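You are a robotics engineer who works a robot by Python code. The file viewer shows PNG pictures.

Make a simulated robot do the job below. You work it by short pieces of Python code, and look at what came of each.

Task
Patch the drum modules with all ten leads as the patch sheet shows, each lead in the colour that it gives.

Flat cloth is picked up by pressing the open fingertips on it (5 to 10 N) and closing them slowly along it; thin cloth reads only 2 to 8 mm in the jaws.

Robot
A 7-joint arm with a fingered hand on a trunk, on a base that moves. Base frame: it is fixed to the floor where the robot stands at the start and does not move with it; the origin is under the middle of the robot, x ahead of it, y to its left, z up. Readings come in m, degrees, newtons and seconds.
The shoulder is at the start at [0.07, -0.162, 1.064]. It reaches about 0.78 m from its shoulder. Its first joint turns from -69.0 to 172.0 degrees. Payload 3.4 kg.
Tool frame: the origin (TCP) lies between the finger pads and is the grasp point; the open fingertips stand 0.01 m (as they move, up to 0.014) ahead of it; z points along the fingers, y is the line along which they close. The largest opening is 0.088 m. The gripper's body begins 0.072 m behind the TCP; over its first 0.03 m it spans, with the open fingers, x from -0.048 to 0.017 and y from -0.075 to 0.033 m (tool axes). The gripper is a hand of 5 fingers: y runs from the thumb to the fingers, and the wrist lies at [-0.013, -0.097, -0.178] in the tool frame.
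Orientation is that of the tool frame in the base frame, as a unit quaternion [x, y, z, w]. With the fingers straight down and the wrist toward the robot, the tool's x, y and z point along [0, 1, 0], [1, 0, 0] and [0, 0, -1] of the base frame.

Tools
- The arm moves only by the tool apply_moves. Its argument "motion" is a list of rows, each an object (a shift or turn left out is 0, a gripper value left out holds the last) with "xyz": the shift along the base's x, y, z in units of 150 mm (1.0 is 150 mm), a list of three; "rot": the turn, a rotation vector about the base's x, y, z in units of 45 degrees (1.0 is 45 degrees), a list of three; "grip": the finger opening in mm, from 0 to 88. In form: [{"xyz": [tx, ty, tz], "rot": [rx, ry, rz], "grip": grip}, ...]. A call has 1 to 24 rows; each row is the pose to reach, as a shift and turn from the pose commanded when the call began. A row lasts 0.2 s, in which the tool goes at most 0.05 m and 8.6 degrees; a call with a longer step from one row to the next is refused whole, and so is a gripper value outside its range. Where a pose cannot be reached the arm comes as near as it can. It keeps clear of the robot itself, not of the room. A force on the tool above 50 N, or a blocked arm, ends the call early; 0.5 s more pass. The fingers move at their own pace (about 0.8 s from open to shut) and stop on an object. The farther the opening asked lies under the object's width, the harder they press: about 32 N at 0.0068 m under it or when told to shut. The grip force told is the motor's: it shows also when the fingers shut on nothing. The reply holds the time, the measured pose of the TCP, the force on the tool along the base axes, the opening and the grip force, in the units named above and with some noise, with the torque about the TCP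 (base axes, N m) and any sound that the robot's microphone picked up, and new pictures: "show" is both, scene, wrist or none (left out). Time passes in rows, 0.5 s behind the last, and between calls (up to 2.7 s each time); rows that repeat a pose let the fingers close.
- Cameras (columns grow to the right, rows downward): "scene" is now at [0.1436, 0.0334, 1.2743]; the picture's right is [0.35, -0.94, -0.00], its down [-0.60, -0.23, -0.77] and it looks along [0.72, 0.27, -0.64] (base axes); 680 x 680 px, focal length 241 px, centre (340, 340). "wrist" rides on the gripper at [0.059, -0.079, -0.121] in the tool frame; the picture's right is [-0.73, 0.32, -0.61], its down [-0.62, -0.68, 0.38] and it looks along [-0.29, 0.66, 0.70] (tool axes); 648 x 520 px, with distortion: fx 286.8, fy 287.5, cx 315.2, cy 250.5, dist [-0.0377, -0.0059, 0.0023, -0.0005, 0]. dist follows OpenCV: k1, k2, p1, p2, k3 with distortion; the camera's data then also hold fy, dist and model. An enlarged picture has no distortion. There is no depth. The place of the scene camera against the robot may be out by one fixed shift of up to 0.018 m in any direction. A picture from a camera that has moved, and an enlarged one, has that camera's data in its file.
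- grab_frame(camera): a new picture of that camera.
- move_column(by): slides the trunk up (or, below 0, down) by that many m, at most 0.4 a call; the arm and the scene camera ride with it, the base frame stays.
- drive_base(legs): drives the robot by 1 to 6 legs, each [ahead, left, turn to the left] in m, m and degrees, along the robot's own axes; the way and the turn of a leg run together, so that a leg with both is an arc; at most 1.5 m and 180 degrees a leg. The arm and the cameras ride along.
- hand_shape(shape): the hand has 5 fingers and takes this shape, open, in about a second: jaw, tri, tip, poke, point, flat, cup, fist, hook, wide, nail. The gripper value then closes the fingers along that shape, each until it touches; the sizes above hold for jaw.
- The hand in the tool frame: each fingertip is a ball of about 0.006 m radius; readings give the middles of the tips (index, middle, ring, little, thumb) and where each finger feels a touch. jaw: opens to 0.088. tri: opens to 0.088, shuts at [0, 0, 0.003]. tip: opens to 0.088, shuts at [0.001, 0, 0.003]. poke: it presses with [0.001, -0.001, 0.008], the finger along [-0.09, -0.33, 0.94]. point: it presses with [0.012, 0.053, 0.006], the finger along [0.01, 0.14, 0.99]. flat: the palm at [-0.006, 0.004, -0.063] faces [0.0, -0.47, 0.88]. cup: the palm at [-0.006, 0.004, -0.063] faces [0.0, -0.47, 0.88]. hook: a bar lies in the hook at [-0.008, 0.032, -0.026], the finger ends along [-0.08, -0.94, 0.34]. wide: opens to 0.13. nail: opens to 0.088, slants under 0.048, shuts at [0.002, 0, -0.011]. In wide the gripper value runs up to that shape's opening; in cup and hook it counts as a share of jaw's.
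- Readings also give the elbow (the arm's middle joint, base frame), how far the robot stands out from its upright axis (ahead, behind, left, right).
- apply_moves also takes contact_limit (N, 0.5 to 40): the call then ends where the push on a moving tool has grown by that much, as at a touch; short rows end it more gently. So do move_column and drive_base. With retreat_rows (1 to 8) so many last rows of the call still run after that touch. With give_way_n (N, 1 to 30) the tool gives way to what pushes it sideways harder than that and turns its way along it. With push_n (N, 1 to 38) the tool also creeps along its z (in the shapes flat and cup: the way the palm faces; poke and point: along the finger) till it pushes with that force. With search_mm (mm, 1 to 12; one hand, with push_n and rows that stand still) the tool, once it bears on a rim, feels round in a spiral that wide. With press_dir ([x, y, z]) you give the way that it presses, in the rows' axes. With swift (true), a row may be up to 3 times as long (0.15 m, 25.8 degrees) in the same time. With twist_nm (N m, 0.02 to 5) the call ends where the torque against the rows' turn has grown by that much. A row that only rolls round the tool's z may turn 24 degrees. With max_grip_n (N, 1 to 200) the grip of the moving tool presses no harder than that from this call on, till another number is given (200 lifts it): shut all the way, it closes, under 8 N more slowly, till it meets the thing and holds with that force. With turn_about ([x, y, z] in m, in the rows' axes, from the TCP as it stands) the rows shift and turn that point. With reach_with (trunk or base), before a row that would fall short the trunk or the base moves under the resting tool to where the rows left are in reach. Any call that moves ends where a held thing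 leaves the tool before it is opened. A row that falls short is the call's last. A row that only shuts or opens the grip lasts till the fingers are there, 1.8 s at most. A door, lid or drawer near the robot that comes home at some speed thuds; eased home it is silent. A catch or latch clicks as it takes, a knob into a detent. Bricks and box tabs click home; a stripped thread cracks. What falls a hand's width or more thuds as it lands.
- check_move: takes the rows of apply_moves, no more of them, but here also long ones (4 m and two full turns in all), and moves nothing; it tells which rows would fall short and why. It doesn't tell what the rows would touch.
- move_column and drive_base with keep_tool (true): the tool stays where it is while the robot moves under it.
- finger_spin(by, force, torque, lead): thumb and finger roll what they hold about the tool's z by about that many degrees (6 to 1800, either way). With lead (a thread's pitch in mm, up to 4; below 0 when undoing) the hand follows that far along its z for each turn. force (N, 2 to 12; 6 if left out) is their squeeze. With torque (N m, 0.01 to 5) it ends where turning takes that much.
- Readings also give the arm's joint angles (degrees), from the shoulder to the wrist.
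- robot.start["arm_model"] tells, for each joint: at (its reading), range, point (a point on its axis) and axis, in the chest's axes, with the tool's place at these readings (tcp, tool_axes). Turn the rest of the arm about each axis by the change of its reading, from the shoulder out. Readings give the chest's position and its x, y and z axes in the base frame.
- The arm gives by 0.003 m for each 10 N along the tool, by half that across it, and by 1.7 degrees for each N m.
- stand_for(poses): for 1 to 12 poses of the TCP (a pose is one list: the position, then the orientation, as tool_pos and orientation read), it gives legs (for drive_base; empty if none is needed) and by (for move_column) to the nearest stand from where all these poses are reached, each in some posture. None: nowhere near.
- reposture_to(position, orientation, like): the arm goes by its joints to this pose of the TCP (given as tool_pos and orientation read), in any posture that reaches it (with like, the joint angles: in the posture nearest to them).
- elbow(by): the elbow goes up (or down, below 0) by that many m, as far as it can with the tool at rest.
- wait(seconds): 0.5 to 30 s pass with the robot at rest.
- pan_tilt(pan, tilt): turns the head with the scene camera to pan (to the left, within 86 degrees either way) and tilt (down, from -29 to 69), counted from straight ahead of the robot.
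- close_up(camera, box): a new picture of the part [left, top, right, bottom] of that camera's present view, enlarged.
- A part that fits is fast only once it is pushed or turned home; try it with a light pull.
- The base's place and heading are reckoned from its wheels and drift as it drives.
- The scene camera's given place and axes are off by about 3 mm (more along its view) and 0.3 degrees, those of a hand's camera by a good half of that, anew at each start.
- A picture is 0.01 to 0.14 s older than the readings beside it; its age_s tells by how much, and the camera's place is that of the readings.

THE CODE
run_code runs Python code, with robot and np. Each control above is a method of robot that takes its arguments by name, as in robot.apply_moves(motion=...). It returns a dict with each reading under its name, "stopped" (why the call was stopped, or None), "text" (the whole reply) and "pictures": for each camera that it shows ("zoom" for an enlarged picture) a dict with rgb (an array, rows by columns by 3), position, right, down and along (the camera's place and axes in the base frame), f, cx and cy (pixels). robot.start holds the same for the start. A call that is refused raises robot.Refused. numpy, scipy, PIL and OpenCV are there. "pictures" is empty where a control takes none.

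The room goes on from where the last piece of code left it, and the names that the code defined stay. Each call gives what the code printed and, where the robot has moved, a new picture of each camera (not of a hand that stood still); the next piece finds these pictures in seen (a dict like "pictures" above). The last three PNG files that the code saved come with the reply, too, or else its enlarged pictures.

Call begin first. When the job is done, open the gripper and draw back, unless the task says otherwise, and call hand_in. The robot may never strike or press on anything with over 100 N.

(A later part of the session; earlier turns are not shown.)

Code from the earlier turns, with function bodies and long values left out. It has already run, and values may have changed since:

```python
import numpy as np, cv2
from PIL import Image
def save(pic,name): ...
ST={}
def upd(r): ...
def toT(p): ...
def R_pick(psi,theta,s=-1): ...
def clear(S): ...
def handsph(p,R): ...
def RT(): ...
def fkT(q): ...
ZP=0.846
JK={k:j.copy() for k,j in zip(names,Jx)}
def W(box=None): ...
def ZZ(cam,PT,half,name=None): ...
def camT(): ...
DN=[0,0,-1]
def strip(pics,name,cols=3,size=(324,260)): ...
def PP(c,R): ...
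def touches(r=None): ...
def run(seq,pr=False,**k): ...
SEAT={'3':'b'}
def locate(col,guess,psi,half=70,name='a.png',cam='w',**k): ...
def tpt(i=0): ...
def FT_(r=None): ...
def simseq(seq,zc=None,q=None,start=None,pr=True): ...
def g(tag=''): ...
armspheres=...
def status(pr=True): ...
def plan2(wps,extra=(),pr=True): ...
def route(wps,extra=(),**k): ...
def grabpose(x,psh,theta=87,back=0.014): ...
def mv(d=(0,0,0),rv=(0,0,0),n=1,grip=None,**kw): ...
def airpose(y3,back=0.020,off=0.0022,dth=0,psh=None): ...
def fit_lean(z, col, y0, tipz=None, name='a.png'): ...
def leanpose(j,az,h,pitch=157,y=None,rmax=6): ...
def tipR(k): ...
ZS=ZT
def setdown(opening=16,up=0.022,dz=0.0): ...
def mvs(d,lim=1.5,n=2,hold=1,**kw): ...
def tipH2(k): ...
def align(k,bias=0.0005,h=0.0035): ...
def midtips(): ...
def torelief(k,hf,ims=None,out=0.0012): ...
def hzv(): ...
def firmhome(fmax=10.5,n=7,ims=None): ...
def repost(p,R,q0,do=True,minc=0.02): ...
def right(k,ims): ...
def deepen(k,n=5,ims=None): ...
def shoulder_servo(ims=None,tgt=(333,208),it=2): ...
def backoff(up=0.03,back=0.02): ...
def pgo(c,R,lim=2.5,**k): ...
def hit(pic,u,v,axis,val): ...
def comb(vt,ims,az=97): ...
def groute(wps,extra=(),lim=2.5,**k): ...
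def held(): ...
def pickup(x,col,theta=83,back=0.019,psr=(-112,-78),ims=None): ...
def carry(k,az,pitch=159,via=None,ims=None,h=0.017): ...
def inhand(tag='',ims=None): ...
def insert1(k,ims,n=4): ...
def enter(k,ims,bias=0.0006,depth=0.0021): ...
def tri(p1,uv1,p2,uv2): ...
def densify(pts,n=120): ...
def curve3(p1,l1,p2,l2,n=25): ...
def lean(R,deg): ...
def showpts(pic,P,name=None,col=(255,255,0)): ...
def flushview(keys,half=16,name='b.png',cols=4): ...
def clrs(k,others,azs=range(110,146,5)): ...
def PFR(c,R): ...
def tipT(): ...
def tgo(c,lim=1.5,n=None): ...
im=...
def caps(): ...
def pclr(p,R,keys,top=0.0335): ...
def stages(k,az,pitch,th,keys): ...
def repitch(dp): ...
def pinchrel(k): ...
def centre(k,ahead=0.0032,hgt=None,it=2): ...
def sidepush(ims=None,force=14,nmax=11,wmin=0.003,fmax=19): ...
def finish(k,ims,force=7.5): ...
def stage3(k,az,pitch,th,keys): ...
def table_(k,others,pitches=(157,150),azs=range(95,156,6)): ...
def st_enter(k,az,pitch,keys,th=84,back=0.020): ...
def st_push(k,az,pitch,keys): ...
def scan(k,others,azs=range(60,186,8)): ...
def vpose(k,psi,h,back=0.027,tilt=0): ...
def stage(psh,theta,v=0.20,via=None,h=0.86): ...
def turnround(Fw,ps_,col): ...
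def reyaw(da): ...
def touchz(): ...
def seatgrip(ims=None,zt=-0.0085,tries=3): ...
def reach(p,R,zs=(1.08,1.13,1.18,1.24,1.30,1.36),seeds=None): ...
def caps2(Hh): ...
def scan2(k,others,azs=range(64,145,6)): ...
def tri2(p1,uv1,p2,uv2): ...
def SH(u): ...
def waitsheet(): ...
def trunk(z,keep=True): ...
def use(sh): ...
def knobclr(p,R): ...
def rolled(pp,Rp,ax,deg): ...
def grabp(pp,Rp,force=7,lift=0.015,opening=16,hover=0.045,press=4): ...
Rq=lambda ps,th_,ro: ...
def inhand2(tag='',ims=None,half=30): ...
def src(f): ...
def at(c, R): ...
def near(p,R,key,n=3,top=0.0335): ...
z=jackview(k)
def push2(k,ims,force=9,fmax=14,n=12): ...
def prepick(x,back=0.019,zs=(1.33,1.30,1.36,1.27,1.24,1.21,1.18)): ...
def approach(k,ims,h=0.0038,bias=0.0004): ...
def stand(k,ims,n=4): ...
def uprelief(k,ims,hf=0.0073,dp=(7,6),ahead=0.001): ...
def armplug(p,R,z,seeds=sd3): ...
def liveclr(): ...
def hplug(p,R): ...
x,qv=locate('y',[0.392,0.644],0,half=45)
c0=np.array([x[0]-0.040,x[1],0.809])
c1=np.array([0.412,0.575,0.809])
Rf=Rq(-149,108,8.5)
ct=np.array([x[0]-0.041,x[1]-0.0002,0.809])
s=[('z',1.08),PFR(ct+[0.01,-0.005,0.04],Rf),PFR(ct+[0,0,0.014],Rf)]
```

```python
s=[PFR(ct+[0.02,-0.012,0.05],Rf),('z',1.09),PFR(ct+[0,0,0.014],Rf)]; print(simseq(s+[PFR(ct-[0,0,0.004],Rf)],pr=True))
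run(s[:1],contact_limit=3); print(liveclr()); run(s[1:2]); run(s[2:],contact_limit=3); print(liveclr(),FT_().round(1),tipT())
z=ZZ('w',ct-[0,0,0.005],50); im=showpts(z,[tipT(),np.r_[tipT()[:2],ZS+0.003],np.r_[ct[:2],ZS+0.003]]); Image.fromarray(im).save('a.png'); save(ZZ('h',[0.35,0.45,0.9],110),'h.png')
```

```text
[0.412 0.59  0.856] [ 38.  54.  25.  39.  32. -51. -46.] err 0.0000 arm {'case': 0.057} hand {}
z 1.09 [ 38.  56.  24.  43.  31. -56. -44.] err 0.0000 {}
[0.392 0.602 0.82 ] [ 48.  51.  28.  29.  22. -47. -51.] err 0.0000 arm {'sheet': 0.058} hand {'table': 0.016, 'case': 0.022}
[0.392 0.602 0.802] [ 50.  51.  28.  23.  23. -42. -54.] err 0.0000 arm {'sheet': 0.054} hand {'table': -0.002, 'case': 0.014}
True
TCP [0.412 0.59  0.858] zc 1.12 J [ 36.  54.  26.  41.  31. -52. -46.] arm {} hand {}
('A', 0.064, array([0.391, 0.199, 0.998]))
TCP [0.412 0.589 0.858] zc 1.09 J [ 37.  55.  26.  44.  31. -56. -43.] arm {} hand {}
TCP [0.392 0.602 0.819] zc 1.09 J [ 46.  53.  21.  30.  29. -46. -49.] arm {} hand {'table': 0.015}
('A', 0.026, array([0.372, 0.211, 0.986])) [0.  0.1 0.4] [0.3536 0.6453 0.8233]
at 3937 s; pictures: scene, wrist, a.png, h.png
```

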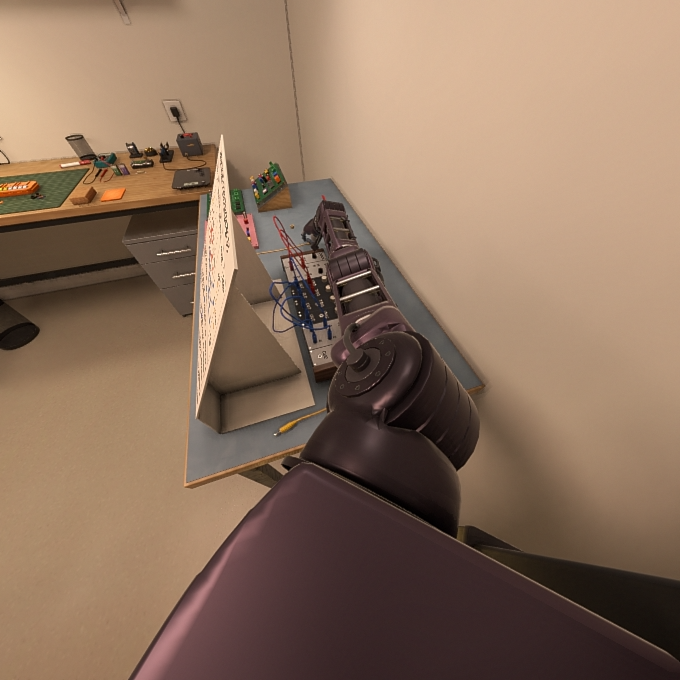

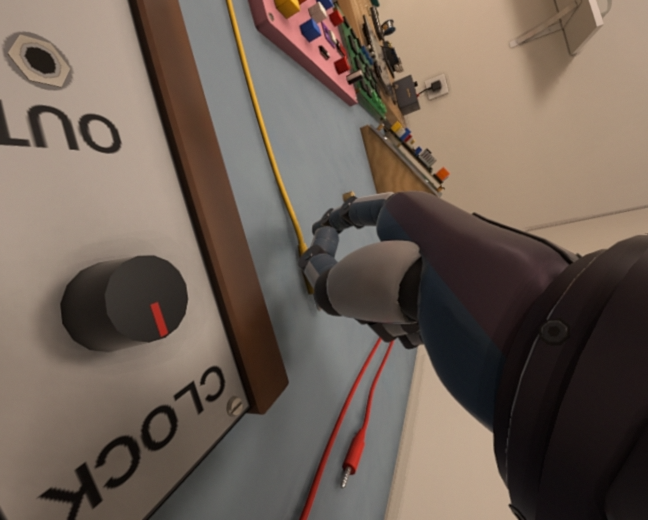

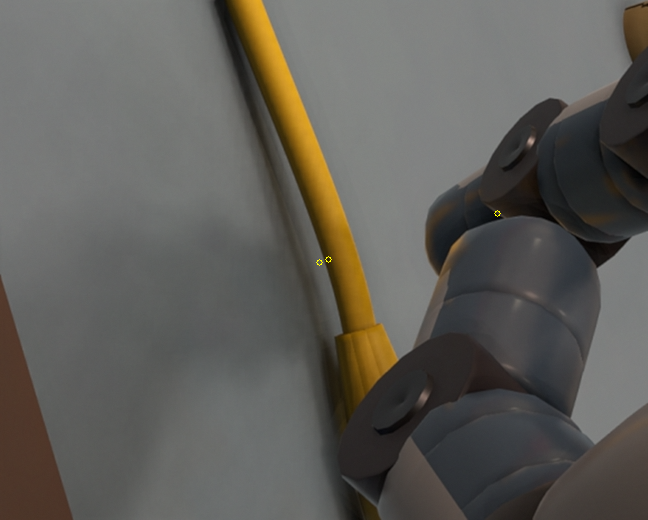

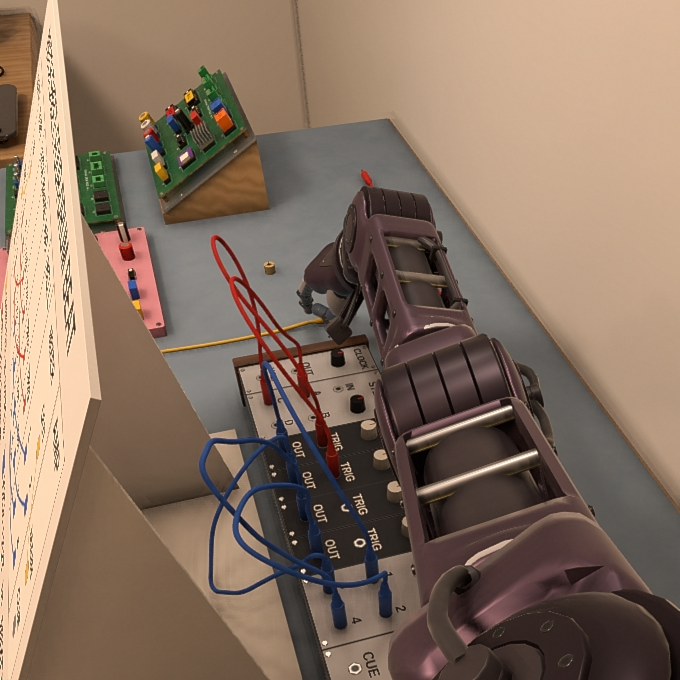

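```python
c=tipT(); r=tgo([c[0]+0.001,0.6455,0.806],lim=1.5,n=8); r=mv(n=4,push_n=3,press_dir=DN); print(tipT().round(4),FT_().round(1),touches(),r['fingertips'][0])
t=tpt(); print(None if t is None else (RT().apply(t-np.array(r['fingertips'][0]))*1000).round(1))
z=ZZ('w',ct-[0,0,0.005],50); save(z,'a.png')
```

```text
[0.3548 0.6463 0.8084] [-0.2  0.3  1.2] STOP none
[0.3551 0.6454 0.8073] [-1.2  0.1  3.1] touch: [[0.0085, 0.0507, 0.0039], -, -, -, -] [0.0124, 0.0538, 0.0003]
[ 5.7  0.2 -2.2]
at 3940 s; pictures: scene, wrist, a.png
```

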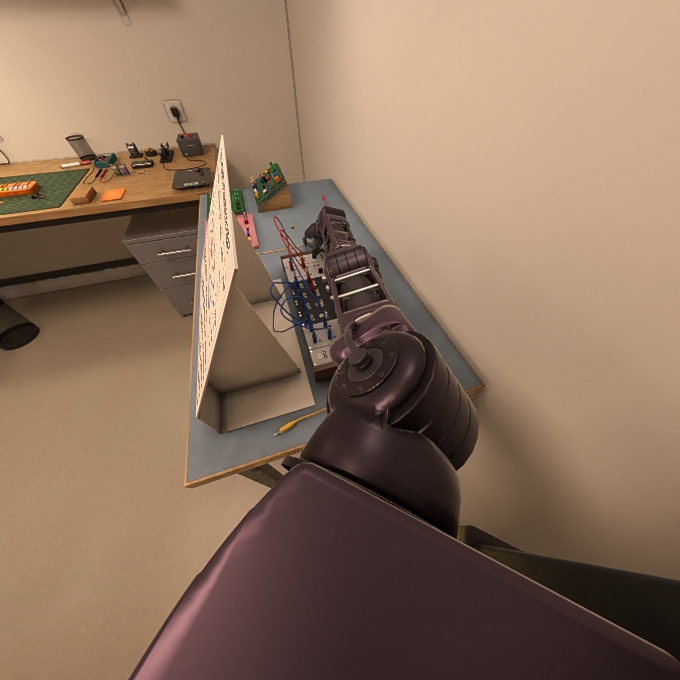

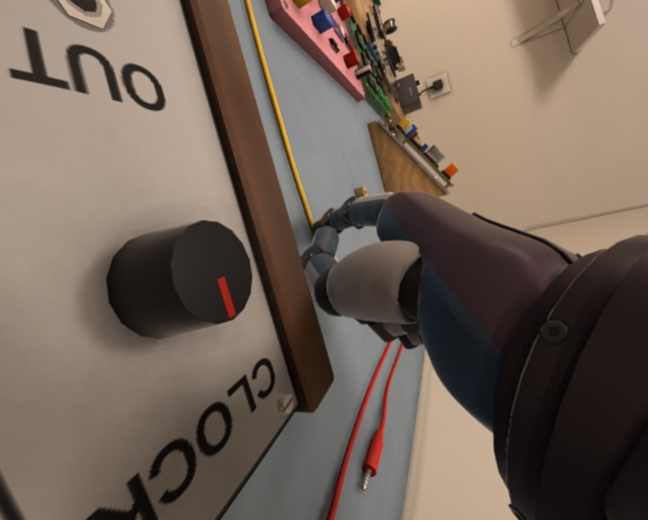

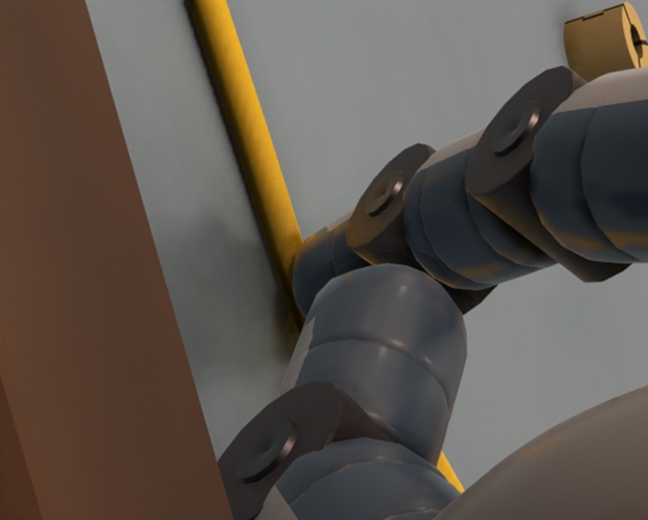

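```python
ims=[]
for i in range(2):
    r=mv([0.027,-0.009,0],n=9,push_n=3,press_dir=DN); print(tipT().round(4),FT_().round(1),touches(),r['stopped']); ims.append(W([230,150,430,310]))
    if r['stopped']: break
ims.append(ZZ('h',[0.38,0.62,0.81],50)); strip(ims,'a.png',cols=3,size=(432,347)); status()
```

```text
[0.3809 0.6366 0.8086] [-1.   0.8  2.7] touch: [[0.009, 0.0514, 0.0035], -, -, -, -] None
[0.4096 0.6277 0.8096] [0.2 0.1 1.8] touch: [[0.0085, 0.0509, 0.0038], -, -, -, -] None
TCP [0.449 0.585 0.806] zc 1.09 J [ 35.  56.  28.  32.  38. -47. -55.] arm {} hand {'table': 0.002}
at 3945 s; pictures: scene, wrist, a.png
```

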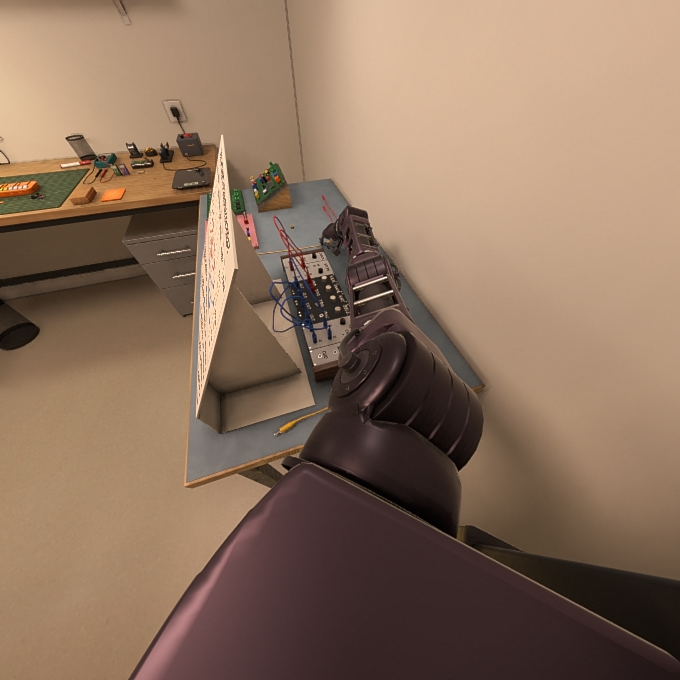

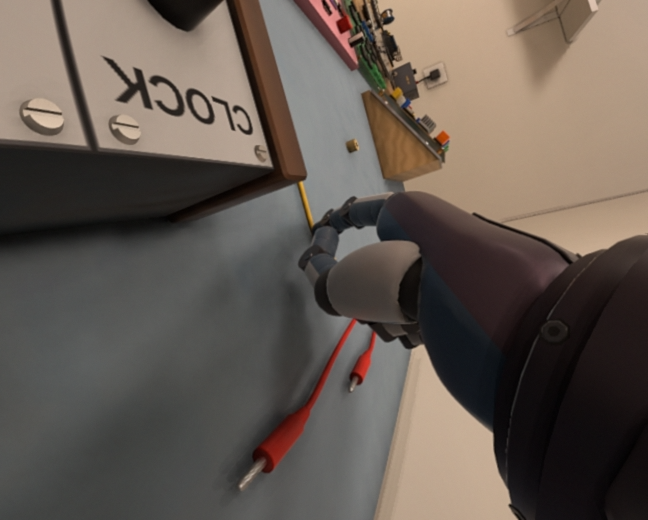

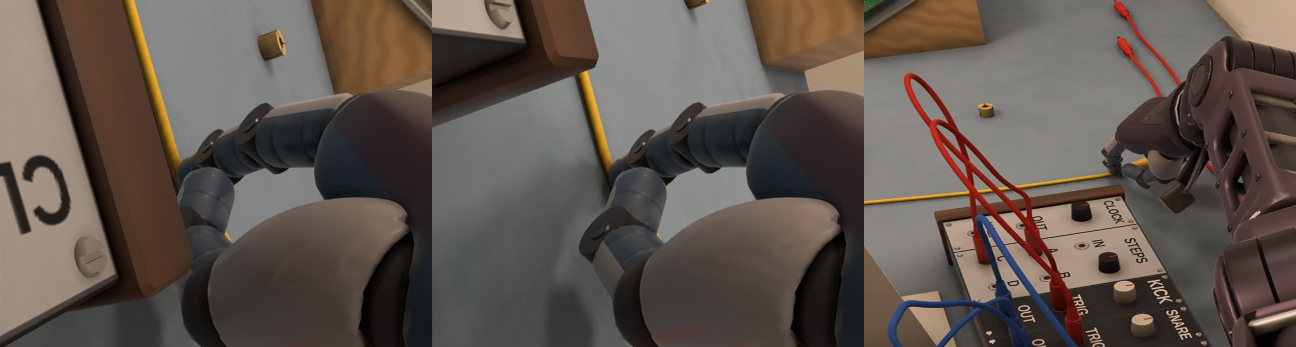

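```python
ims=[]; c=tipT()
for t in (0.3,0.6,1.0):
    p,R=PFR(c+np.array([0.008,-0.075,0])*t,Rf); print(clear(handsph(p,R))['case'],round(knobclr(p,R),3))
print(simseq([PFR(c+np.array([0.008,-0.075,0]),Rf)],pr=True))
for i in range(3):
    r=mv([0.0027,-0.025,0],n=8,push_n=3,press_dir=DN); print(tipT().round(4),FT_().round(1),touches(),r['stopped']); ims.append(ZZ('h',[0.41,0.59,0.81],45))
    if r['stopped']: break
strip(ims,'a.png',cols=3,size=(432,432)); status()
```

```text
0.026 0.033
0.018 0.037
0.01 0.039
[0.456 0.512 0.806] [  2.  48.  46.  71.  37. -59. -38.] err 0.0000 arm {'table': 0.036, 'case': 0.014} hand {'table': 0.002, 'case': 0.01}
True
[0.4128 0.6023 0.8056] [-0.2  1.   2.1] touch: [[0.0143, 0.0562, 0.0027], -, -, -, -] None
[0.4145 0.5781 0.8046] [-1.   1.   2.5] touch: [[0.0147, 0.0546, 0.0041], -, -, -, -] None
[0.4181 0.5524 0.8052] [-0.4  0.2  2. ] touch: [[0.0141, 0.0559, 0.0036], -, -, -, -] None
TCP [0.455 0.51  0.803] zc 1.09 J [  2.  47.  47.  71.  37. -60. -40.] arm {'table': 0.031, 'case': 0.007} hand {'table': 0.0, 'case': 0.01}
at 3951 s; pictures: scene, wrist, a.png
```

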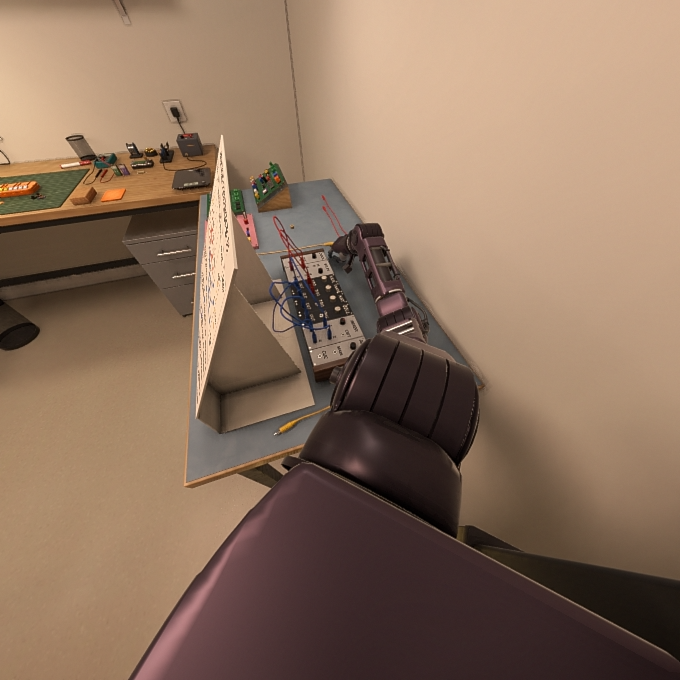

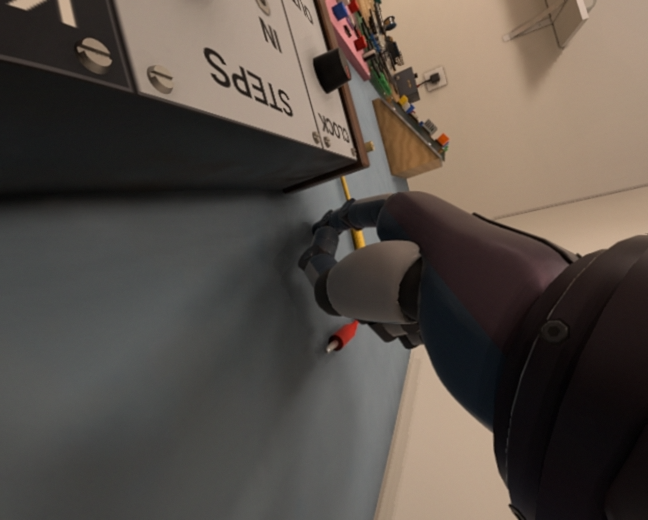

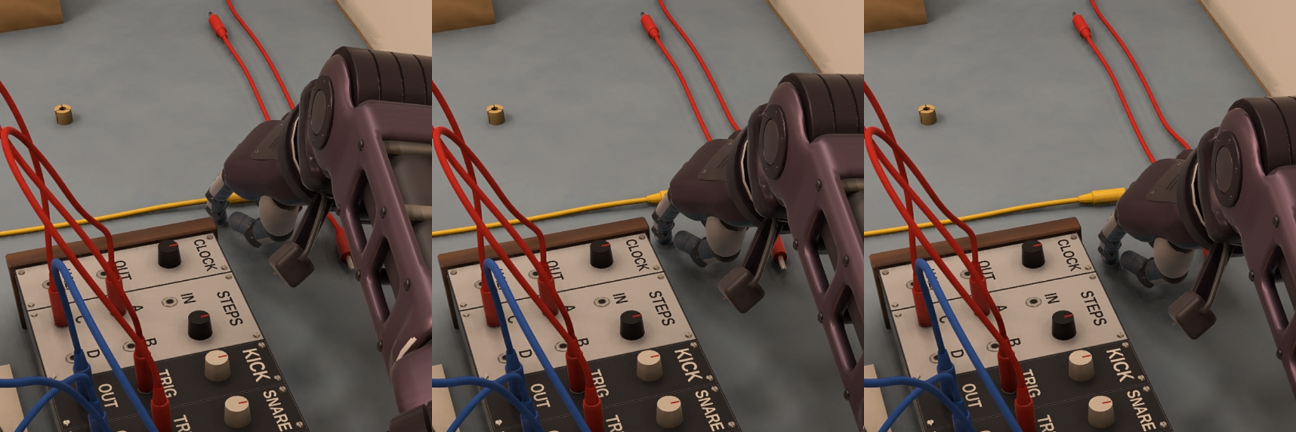

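```python
r=mv([0,0,0.035],n=4); upd(robot.elbow(by=0.04)); status()
route([PFR([0.425,0.60,0.865],Rf)]); x,qv=locate('y',[0.45,0.635],0,half=45); print(liveclr())
for psh,th_,ro in ((-149,108,8.5),(-150,108,13),(-160,108,12),(-170,104,12),(-160,112,16)):
    R=Rq(psh,th_,ro); p,R=PFR([x[0]-0.016,x[1]+0.016,0.807],R); print(psh,th_,ro,{a:round(b,3) for a,b in clear(handsph(p,R)).items() if b<0.03},round(knobclr(p,R),3),[armplug(p,R,z) for z in (1.06,1.09)])
```

```text
TCP [0.455 0.51  0.835] zc 1.09 J [-14.  60.  40.  74.  49. -54. -23.] arm {'wall': 0.042} hand {'case': 0.013}
plan2 ['.'] margin 0.053 t 0.2
TCP [0.464 0.559 0.862] zc 1.09 J [ 13.  62.  31.  55.  46. -57. -38.] arm {} hand {}
plug [ 0.4498  0.618  -6.2337] fit 0.91 173
('2', 0.103, array([0.458, 0.167, 0.969]))
-149 108 8.5 {'table': 0.0} 0.058 [(np.float64(0.08), 0.072, 16), None]
-150 108 13 {'table': 0.0, 'case': 0.022} 0.05 [(np.float64(0.07), 0.047, 33), (np.float64(0.078), 0.073, 23)]
-160 108 12 {'table': 0.0, 'case': 0.012} 0.027 [(np.float64(0.069), 0.038, 43), (np.float64(0.071), 0.056, 37)]
-170 104 12 {'table': 0.0, 'case': 0.019} 0.022 [(np.float64(0.063), 0.032, 45), (np.float64(0.066), 0.05, 40)]
-160 112 16 {'table': 0.0, 'case': -0.008} 0.017 [(np.float64(0.071), 0.026, 50), (np.float64(0.07), 0.041, 45)]
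at 3958 s; pictures: scene, wrist, a.png
```

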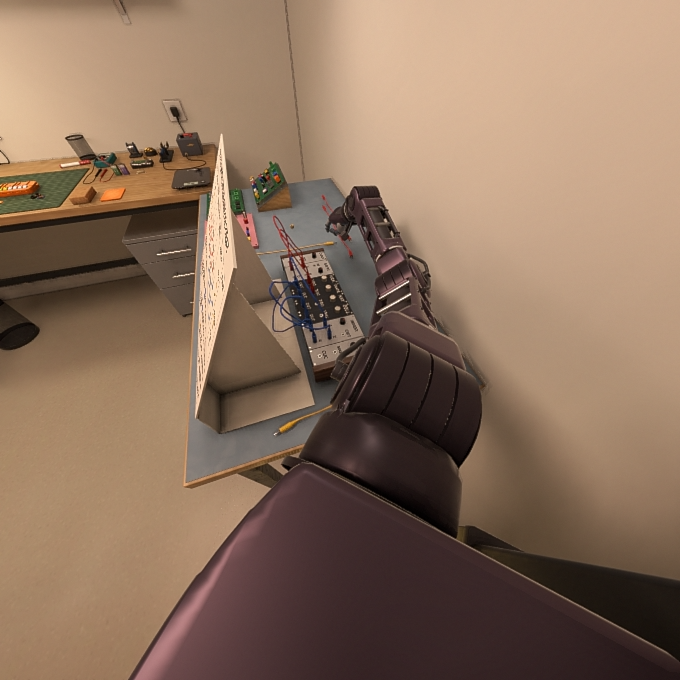

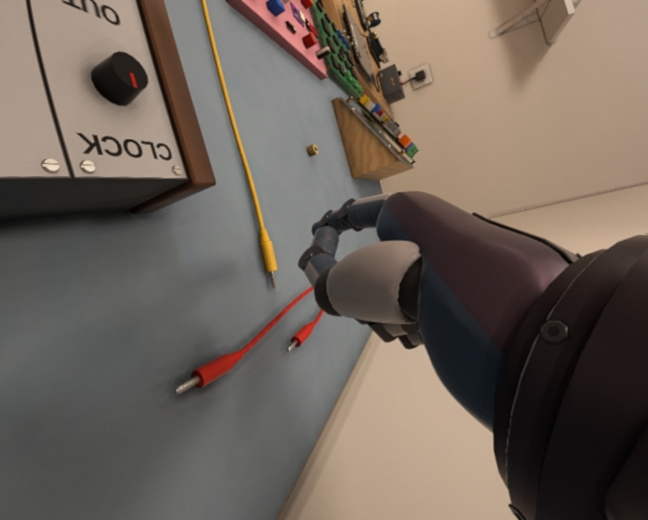

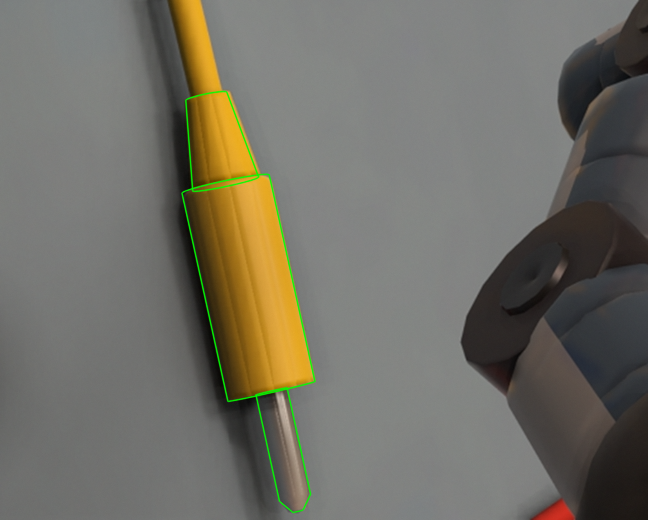

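```python
Rf=Rq(-152,108,11); cs=np.array([0.4315,0.6365,0.8068])
s=[PFR(cs+[0,0,0.03],Rf),PFR(cs+[0,0,0.012],Rf)]; print(simseq(s+[PFR(cs,Rf)],pr=True)); run(s,contact_limit=3)
r=tgo(cs,lim=1.5,n=5); ims=[ZZ('h',[0.43,0.59,0.81],40)]
r=tgo(cs+[0.001,-0.036,0],lim=2.5); ims.append(W()); upd(robot.elbow(by=0.03)); status(); print(tipT())
strip(ims,'a.png',cols=2,size=(648,520))
```

```text
[0.467 0.594 0.831] [ 35.  61.  18.  30.  46. -43. -50.] err 0.0000 arm {} hand {}
[0.467 0.594 0.813] [ 38.  60.  17.  25.  47. -40. -55.] err 0.0000 arm {} hand {'table': 0.012}
[0.467 0.594 0.801] [ 43.  60.  17.  18.  48. -37. -60.] err 0.0000 arm {} hand {'table': -0.0, 'case': 0.021}
False
TCP [0.469 0.593 0.814] zc 1.09 J [ 35.  60.  19.  28.  46. -41. -52.] arm {} hand {'table': 0.012}
[0.4324 0.6384 0.8079] [-0.3 -0.4 -0.1] None none
[0.4317 0.6004 0.8062] [0.1 0.1 1.2] None touch: [[0.0139, 0.0508, 0.0041], -, -, -, -]
TCP [0.469 0.557 0.801] zc 1.09 J [ -0.  66.  16.  53.  57. -36. -24.] arm {} hand {'table': -0.001}
[0.432  0.6006 0.8062]
at 3968 s; pictures: scene, wrist, a.png
```

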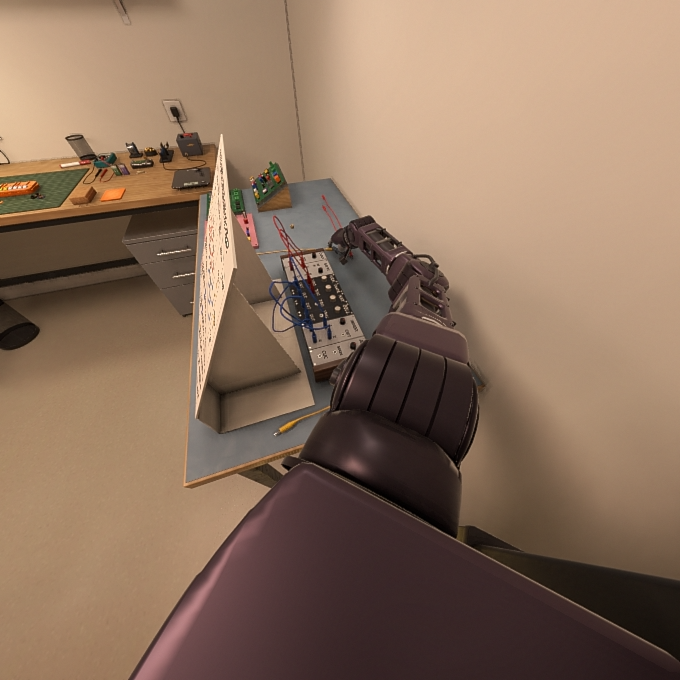

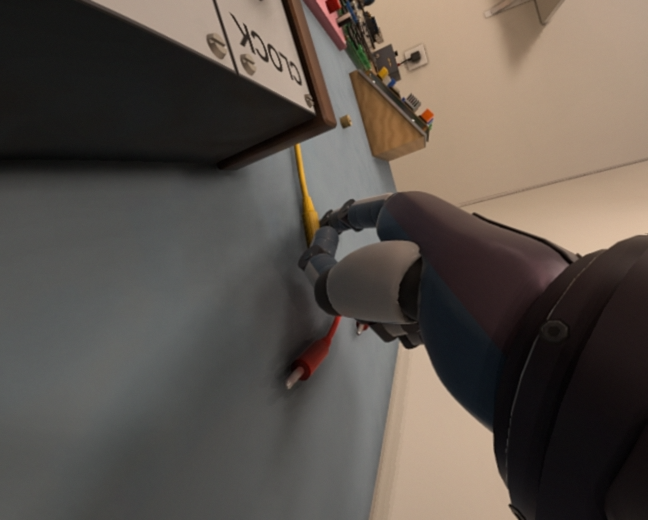

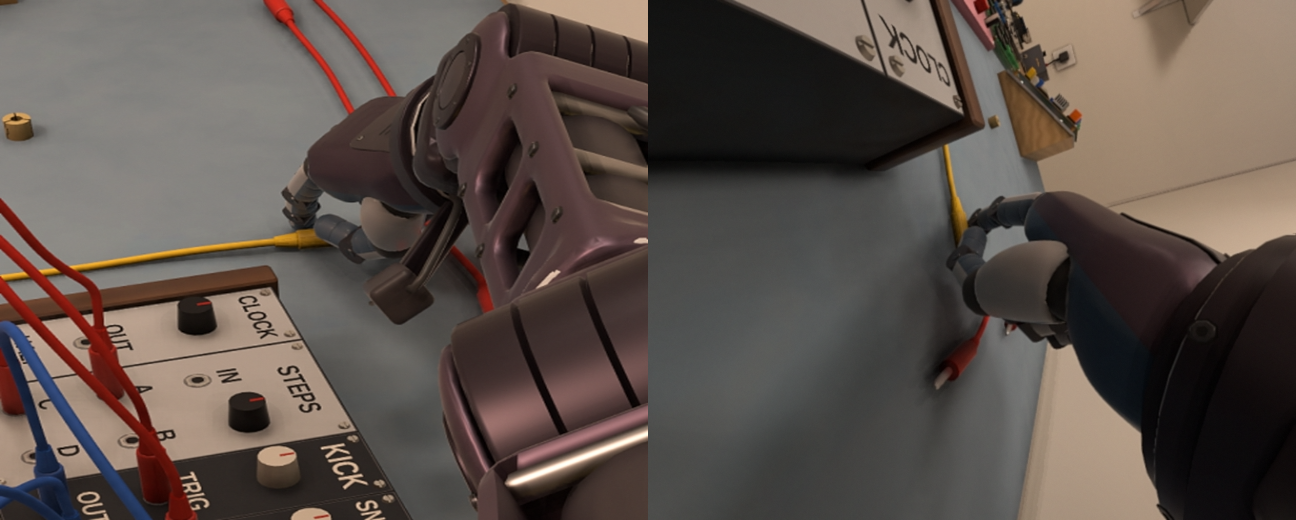

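```python
c=tipT(); tg=np.array([0.431,0.562,0.8072]); print(simseq([PFR(tg,Rf)],pr=True))
r=tgo(tg,lim=2.5); status(); ims=[W()]
r=mv([0,0.004,0.0],n=1); r=mv([0,0,0.045],n=5); status()
x,qv=locate('y',[0.445,0.545],-20,half=50)
```

```text
[0.467 0.519 0.802] [-10.  57.  37.  68.  46. -46. -23.] err 0.0000 arm {'wall': 0.03} hand {'table': 0.0, 'case': 0.021}
True
[0.4319 0.5614 0.8075] [-0.8  0.7 -0.2] None none
TCP [0.467 0.517 0.801] zc 1.09 J [-22.  64.  32.  70.  50. -39. -12.] arm {'wall': 0.028} hand {'table': -0.0}
TCP [0.465 0.521 0.846] zc 1.09 J [-24.  66.  39.  73.  52. -45. -12.] arm {'wall': 0.023} hand {}
plug [  0.4324   0.5451 -31.6796] fit 0.81 183
at 3971 s; pictures: scene, wrist, a.png
```

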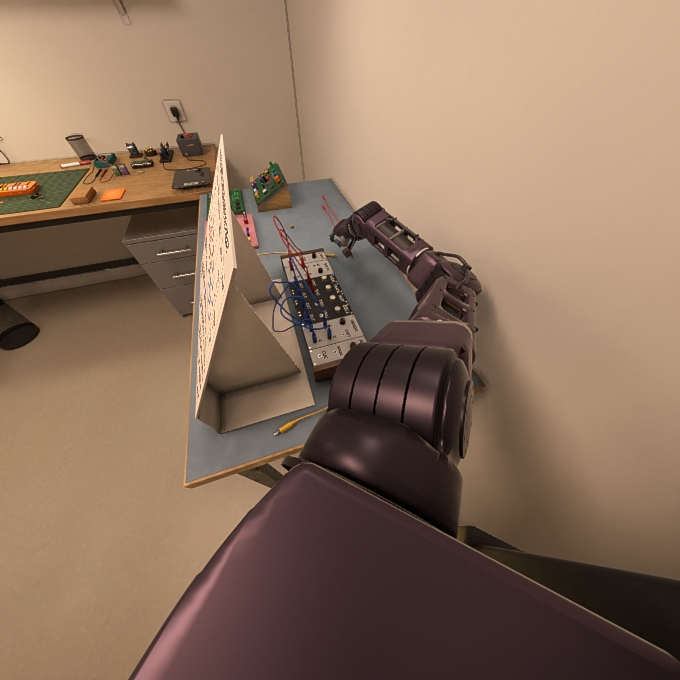

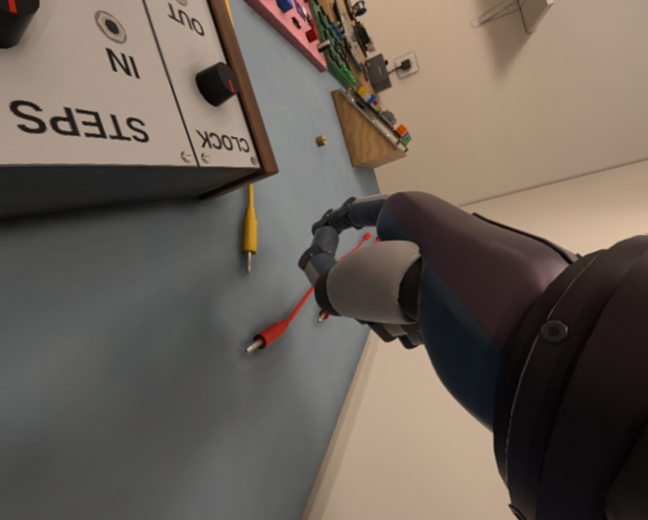

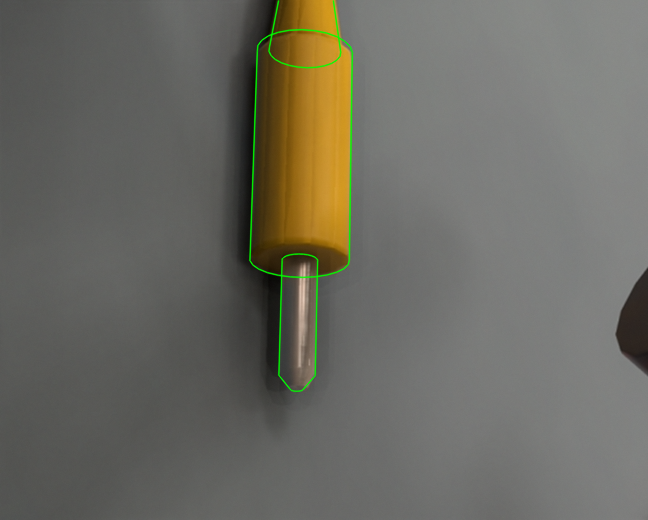

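```python
route([PFR([0.43,0.55,0.90],Rq(-165,100,4))]); upd(robot.hand_shape(shape='nail')); use('nail'); mv(grip=16,n=3,max_grip_n=5)
for psh in (150,160,170,180):
    for th_ in (85,92,100):
        pp,Rp=grabpose(x,psh,th_,back=0.009); print(psh,th_,clear(handsph(pp,Rp))['case'],round(knobclr(pp,Rp),3),round(hplug(pp,Rp),3),[armplug(pp,Rp,z) for z in (1.09,1.13,1.17)])
```

```text
plan2 [('e', -0.04), ('z', 1.23), '.'] margin 0.078 t 0.5
TCP [0.455 0.502 0.899] zc 1.23 J [ -4.  54.  34.  65.  41. -54. -10.] arm {} hand {}
150 85 0.002 0.032 0.049 [(np.float64(0.048), 0.041, 47), (np.float64(0.064), 0.069, 40), (np.float64(0.084), 0.061, 27)]
150 92 -0.002 0.025 0.046 [(np.float64(0.045), 0.05, 43), (np.float64(0.066), 0.061, 34), None]
150 100 -0.007 0.017 0.045 [(np.float64(0.046), 0.057, 35), (np.float64(0.068), 0.049, 22), None]
160 85 0.006 0.039 0.046 [(np.float64(0.059), 0.045, 47), (np.float64(0.073), 0.073, 39), (np.float64(0.093), 0.064, 25)]
160 92 0.002 0.031 0.037 [(np.float64(0.054), 0.049, 45), (np.float64(0.07), 0.067, 37), (np.float64(0.087), 0.057, 21)]
160 100 -0.004 0.022 0.03 [(np.float64(0.048), 0.055, 41), (np.float64(0.068), 0.06, 33), None]
170 85 0.011 0.043 0.049 [(np.float64(0.068), 0.053, 44), (np.float64(0.082), 0.074, 36), (np.float64(0.105), 0.062, 15)]
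170 92 0.006 0.036 0.036 [(np.float64(0.063), 0.052, 45), (np.float64(0.077), 0.072, 37), (np.float64(0.095), 0.061, 20)]
170 100 0.0 0.027 0.021 [(np.float64(0.056), 0.052, 45), (np.float64(0.071), 0.067, 37), (np.float64(0.085), 0.056, 20)]
180 85 0.015 0.049 0.058 [(np.float64(0.074), 0.063, 38), (np.float64(0.092), 0.072, 27), None]
180 92 0.01 0.041 0.042 [(np.float64(0.07), 0.058, 42), (np.float64(0.085), 0.073, 34), None]
180 100 0.005 0.033 0.025 [(np.float64(0.065), 0.054, 45), (np.float64(0.078), 0.072, 38), (np.float64(0.092), 0.061, 23)]
at 3981 s; pictures: scene, wrist
```

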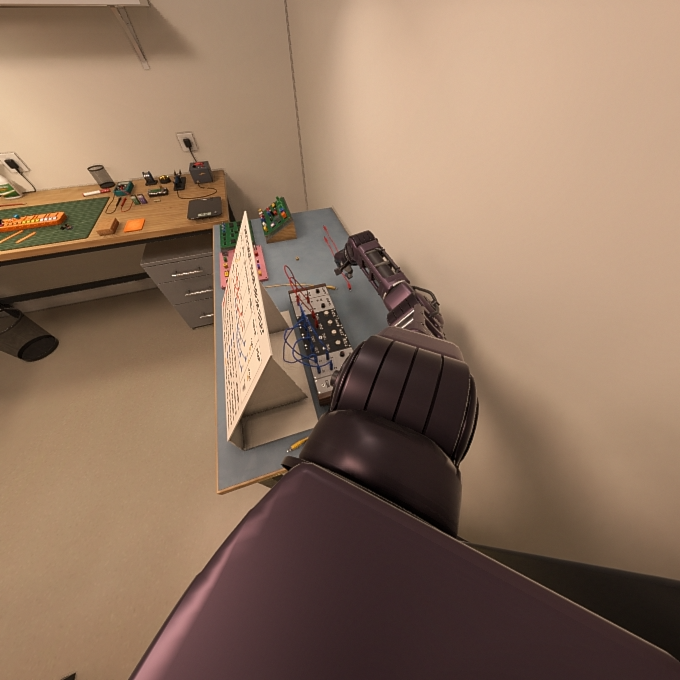

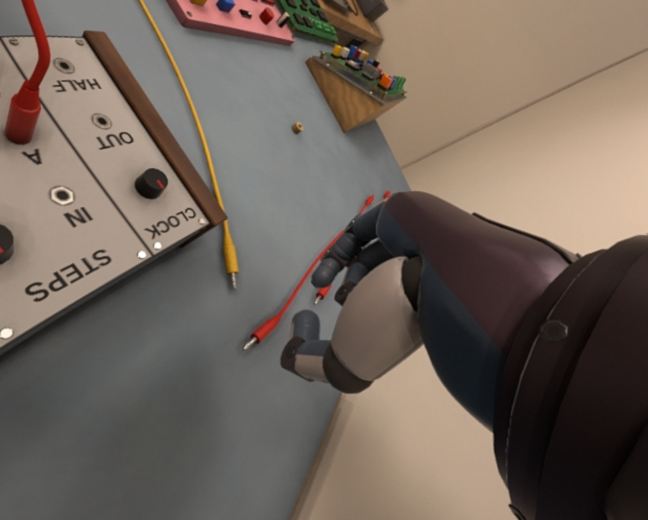

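```python
pp,Rp=grabpose(x,165,85,back=0.010)
s=[(pp+[0.005,-0.01,0.07],Rp),('z',1.12),(pp+[0,0,0.035],Rp)]; ok=simseq(s+[(pp-[0,0,0.004],Rp)],pr=True); print(ok)
if not ok: s=plan2([s[0],s[2]],extra=[(pp-[0,0,0.004],Rp)])
run(s); x2,qv=locate('y',x[:2],x[2],half=45); print(liveclr())
```

```text
[0.43  0.541 0.865] [ 26.  52.  23.  37.  25. -50.  15.] err 0.0000 arm {} hand {}
z 1.12 [ 23.  58.  26.  55.  27. -70.  20.] err 0.0000 {}
[0.425 0.551 0.83 ] [ 27.  56.  22.  46.  25. -63.  18.] err 0.0000 arm {} hand {'case': 0.013}
[0.425 0.551 0.791] [ 28.  54.  21.  39.  25. -56.  16.] err 0.0000 arm {} hand {'table': -0.005, 'case': 0.008}
True
TCP [0.427 0.552 0.829] zc 1.12 J [ 28.  56.  22.  46.  25. -62.  17.] arm {} hand {'case': 0.015}
plug [  0.4332   0.5462 -31.9938] fit 0.81 128
('A', 0.076, array([0.408, 0.186, 0.989]))
at 3989 s; pictures: scene, wrist, a.png
```

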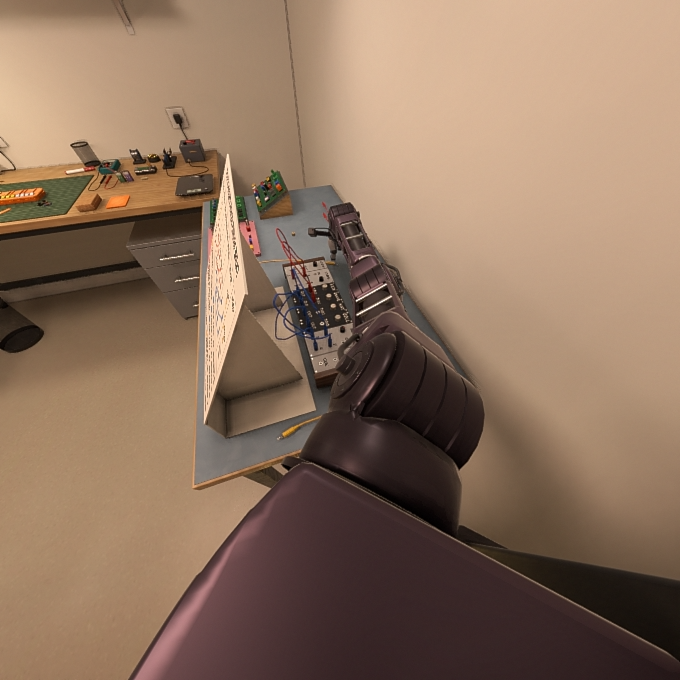

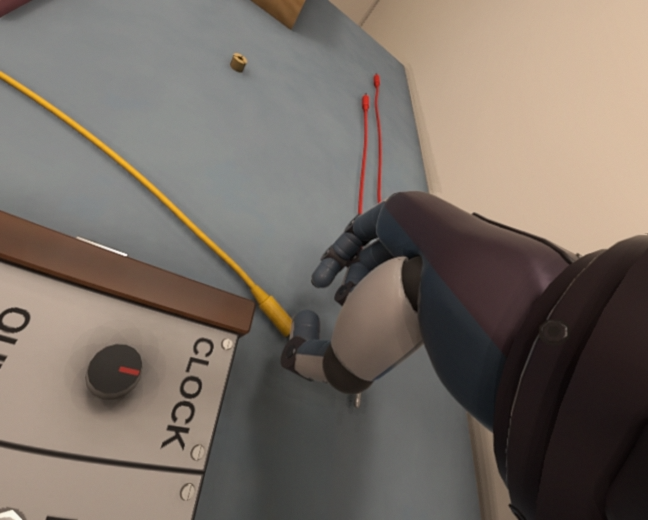

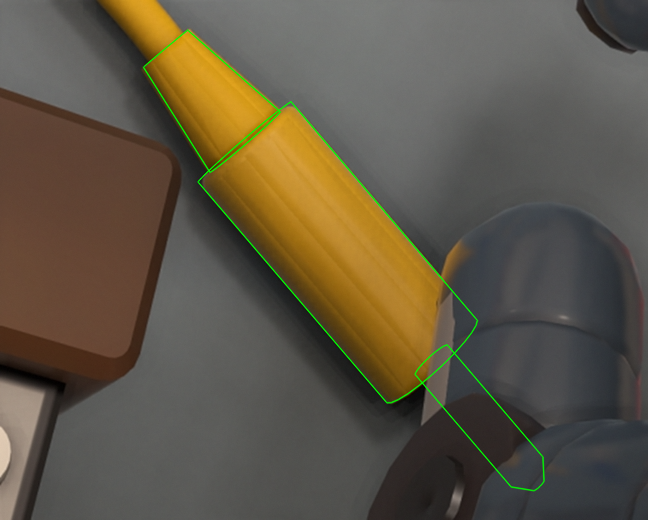

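```python
pp,Rp=grabpose(x2,165,85,back=0.011)
grabp(pp,Rp,force=7,hover=0.022,lift=0.02); ST['y']=np.array([180-85,0,0.011,0.0027,-0.001]); ST['col']='y'
SH(0.165); v_=0.235
wps=[PP([0.462,0.50,0.835],R_pick(150,86,1)),PP([0.47,0.42,0.835],R_pick(125,88,1)),PP([0.455,0.32,0.83],R_pick(100,88,1)),PP([0.447,v_,0.82],R_pick(90,88,1))]
seq=plan2(wps,[PP([0.447,v_,0.803],R_pick(90,88,1))]); print(simseq(seq,pr=True))
```

```text
TCP [0.425 0.551 0.816] zc 1.12 J [ 28.  55.  22.  44.  24. -60.  18.] arm {} hand {'case': 0.012}
down: err mm [ 0.2 -0.6  1.2] F [0.1, 0.1, 4.1] touch: [[0.0035, 0.0122, -0.0051], -, -, -, [-0.001, -0.0103, -0.0044]]
lift w 6.1 N 7.2 Fz 0.4 tips [  3.    7.5 -11.4] [  2.  -11.2 -11.9] t [  2.5   3.5 -11.8] [  2.3  -5.7 -10.7]
plan2 ['.', ('z', 1.26), '.', '.', ('z', 1.4), '.'] margin 0.051 t 6.4
[0.463 0.5   0.824] [  7.  53.  35.  67.  18. -73.  38.] err 0.0000 arm {'case': 0.051} hand {'table': 0.021, 'case': 0.024}
z 1.26 [ 15.  46.  27.  39.  13. -46.  37.] err 0.0000 {}
[0.471 0.419 0.824] [  0.  36.  35.  69.  -4. -74.  68.] err 0.0000 arm {} hand {'table': 0.028}
[0.456 0.318 0.819] [ 16.   6.  65.  90. -43. -81.  60.] err 0.0000 arm {'sheet': 0.052} hand {'table': 0.023, 'case': 0.023}
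z 1.4 [ 15.  13.  65.  50. -49. -57.  85.] err 0.0000 {'sheet': 0.055}
[0.448 0.233 0.809] [ 10.  -0.  69.  68. -49. -63.  89.] err 0.0000 arm {} hand {'table': 0.013, 'case': 0.014}
True
at 3999 s; pictures: scene, wrist, pick.png
```

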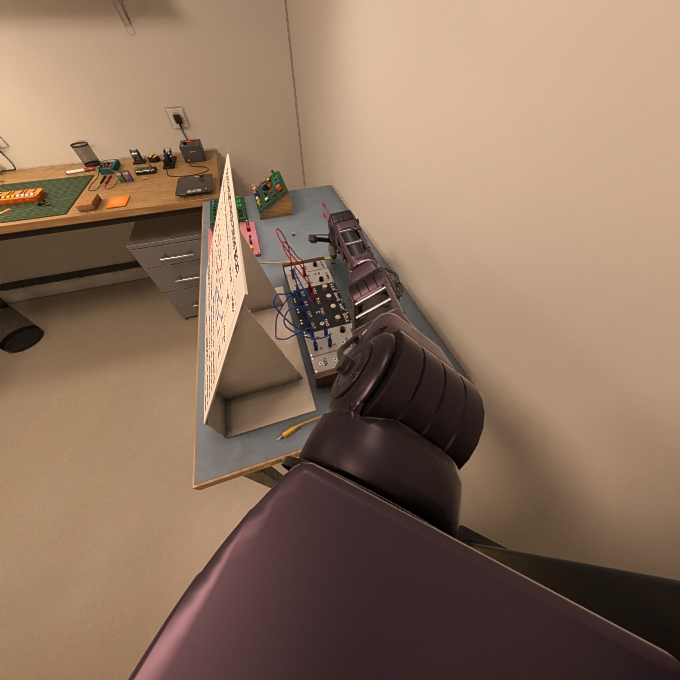

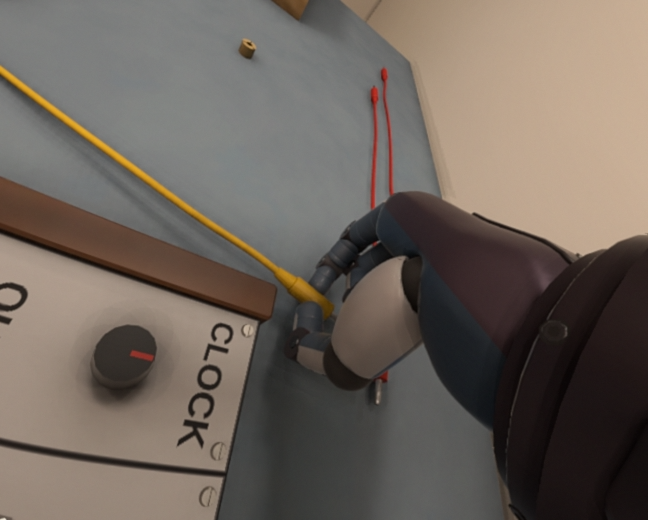

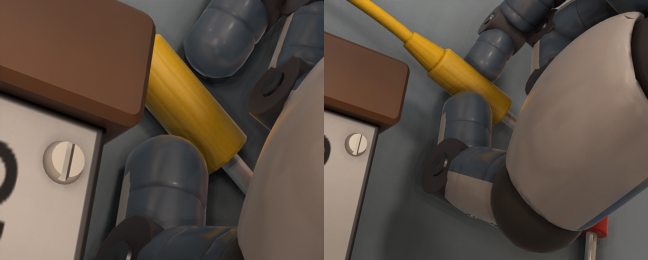

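```python
wps=[PP([0.462,0.50,0.835],R_pick(150,86,1)),PP([0.485,0.42,0.835],R_pick(130,88,1)),PP([0.51,0.31,0.83],R_pick(112,88,1)),PP([0.50,0.20,0.825],R_pick(100,88,1))]
seq=plan2(wps); ims=[]
for s in seq:
    run([s],step=0.02,contact_limit=3)
    if not isinstance(s[0],str): held(); print(FT_().round(1)); ims.append(W())
strip(ims,'a.png',cols=2,size=(648,520)); g('')
```

```text
plan2 ['.', ('z', 1.26), '.', '.', '.'] margin 0.051 t 6.4
TCP [0.463 0.5   0.823] zc 1.12 J [  8.  52.  36.  68.  16. -74.  37.] arm {'case': 0.048} hand {}
[-0.3  0.1 -0.1]
TCP [0.463 0.501 0.823] zc 1.26 J [ 15.  46.  28.  40.  12. -48.  37.] arm {} hand {}
TCP [0.487 0.419 0.824] zc 1.26 J [ -2.  36.  38.  70.  -1. -70.  60.] arm {} hand {}
[-0.1  0.3  0.5]
TCP [0.51  0.308 0.819] zc 1.26 J [ -2.  13.  61.  93. -21. -81.  56.] arm {} hand {}
[ 0.7 -0.1 -0.3]
TCP [0.502 0.2   0.815] zc 1.26 J [  2.  -6.  74. 112. -32. -81.  52.] arm {} hand {'table': 0.019}
[ 0.3  0.1 -0.7]
 w 4.7 N 6.6 Fz -0.7 tips [  4.2   7.  -10.9] [  3.  -10.  -11.9] t [ 2.6  2.8 -8.4] [  2.1  -5.4 -10.1]
at 4020 s; pictures: scene, wrist, a.png
```

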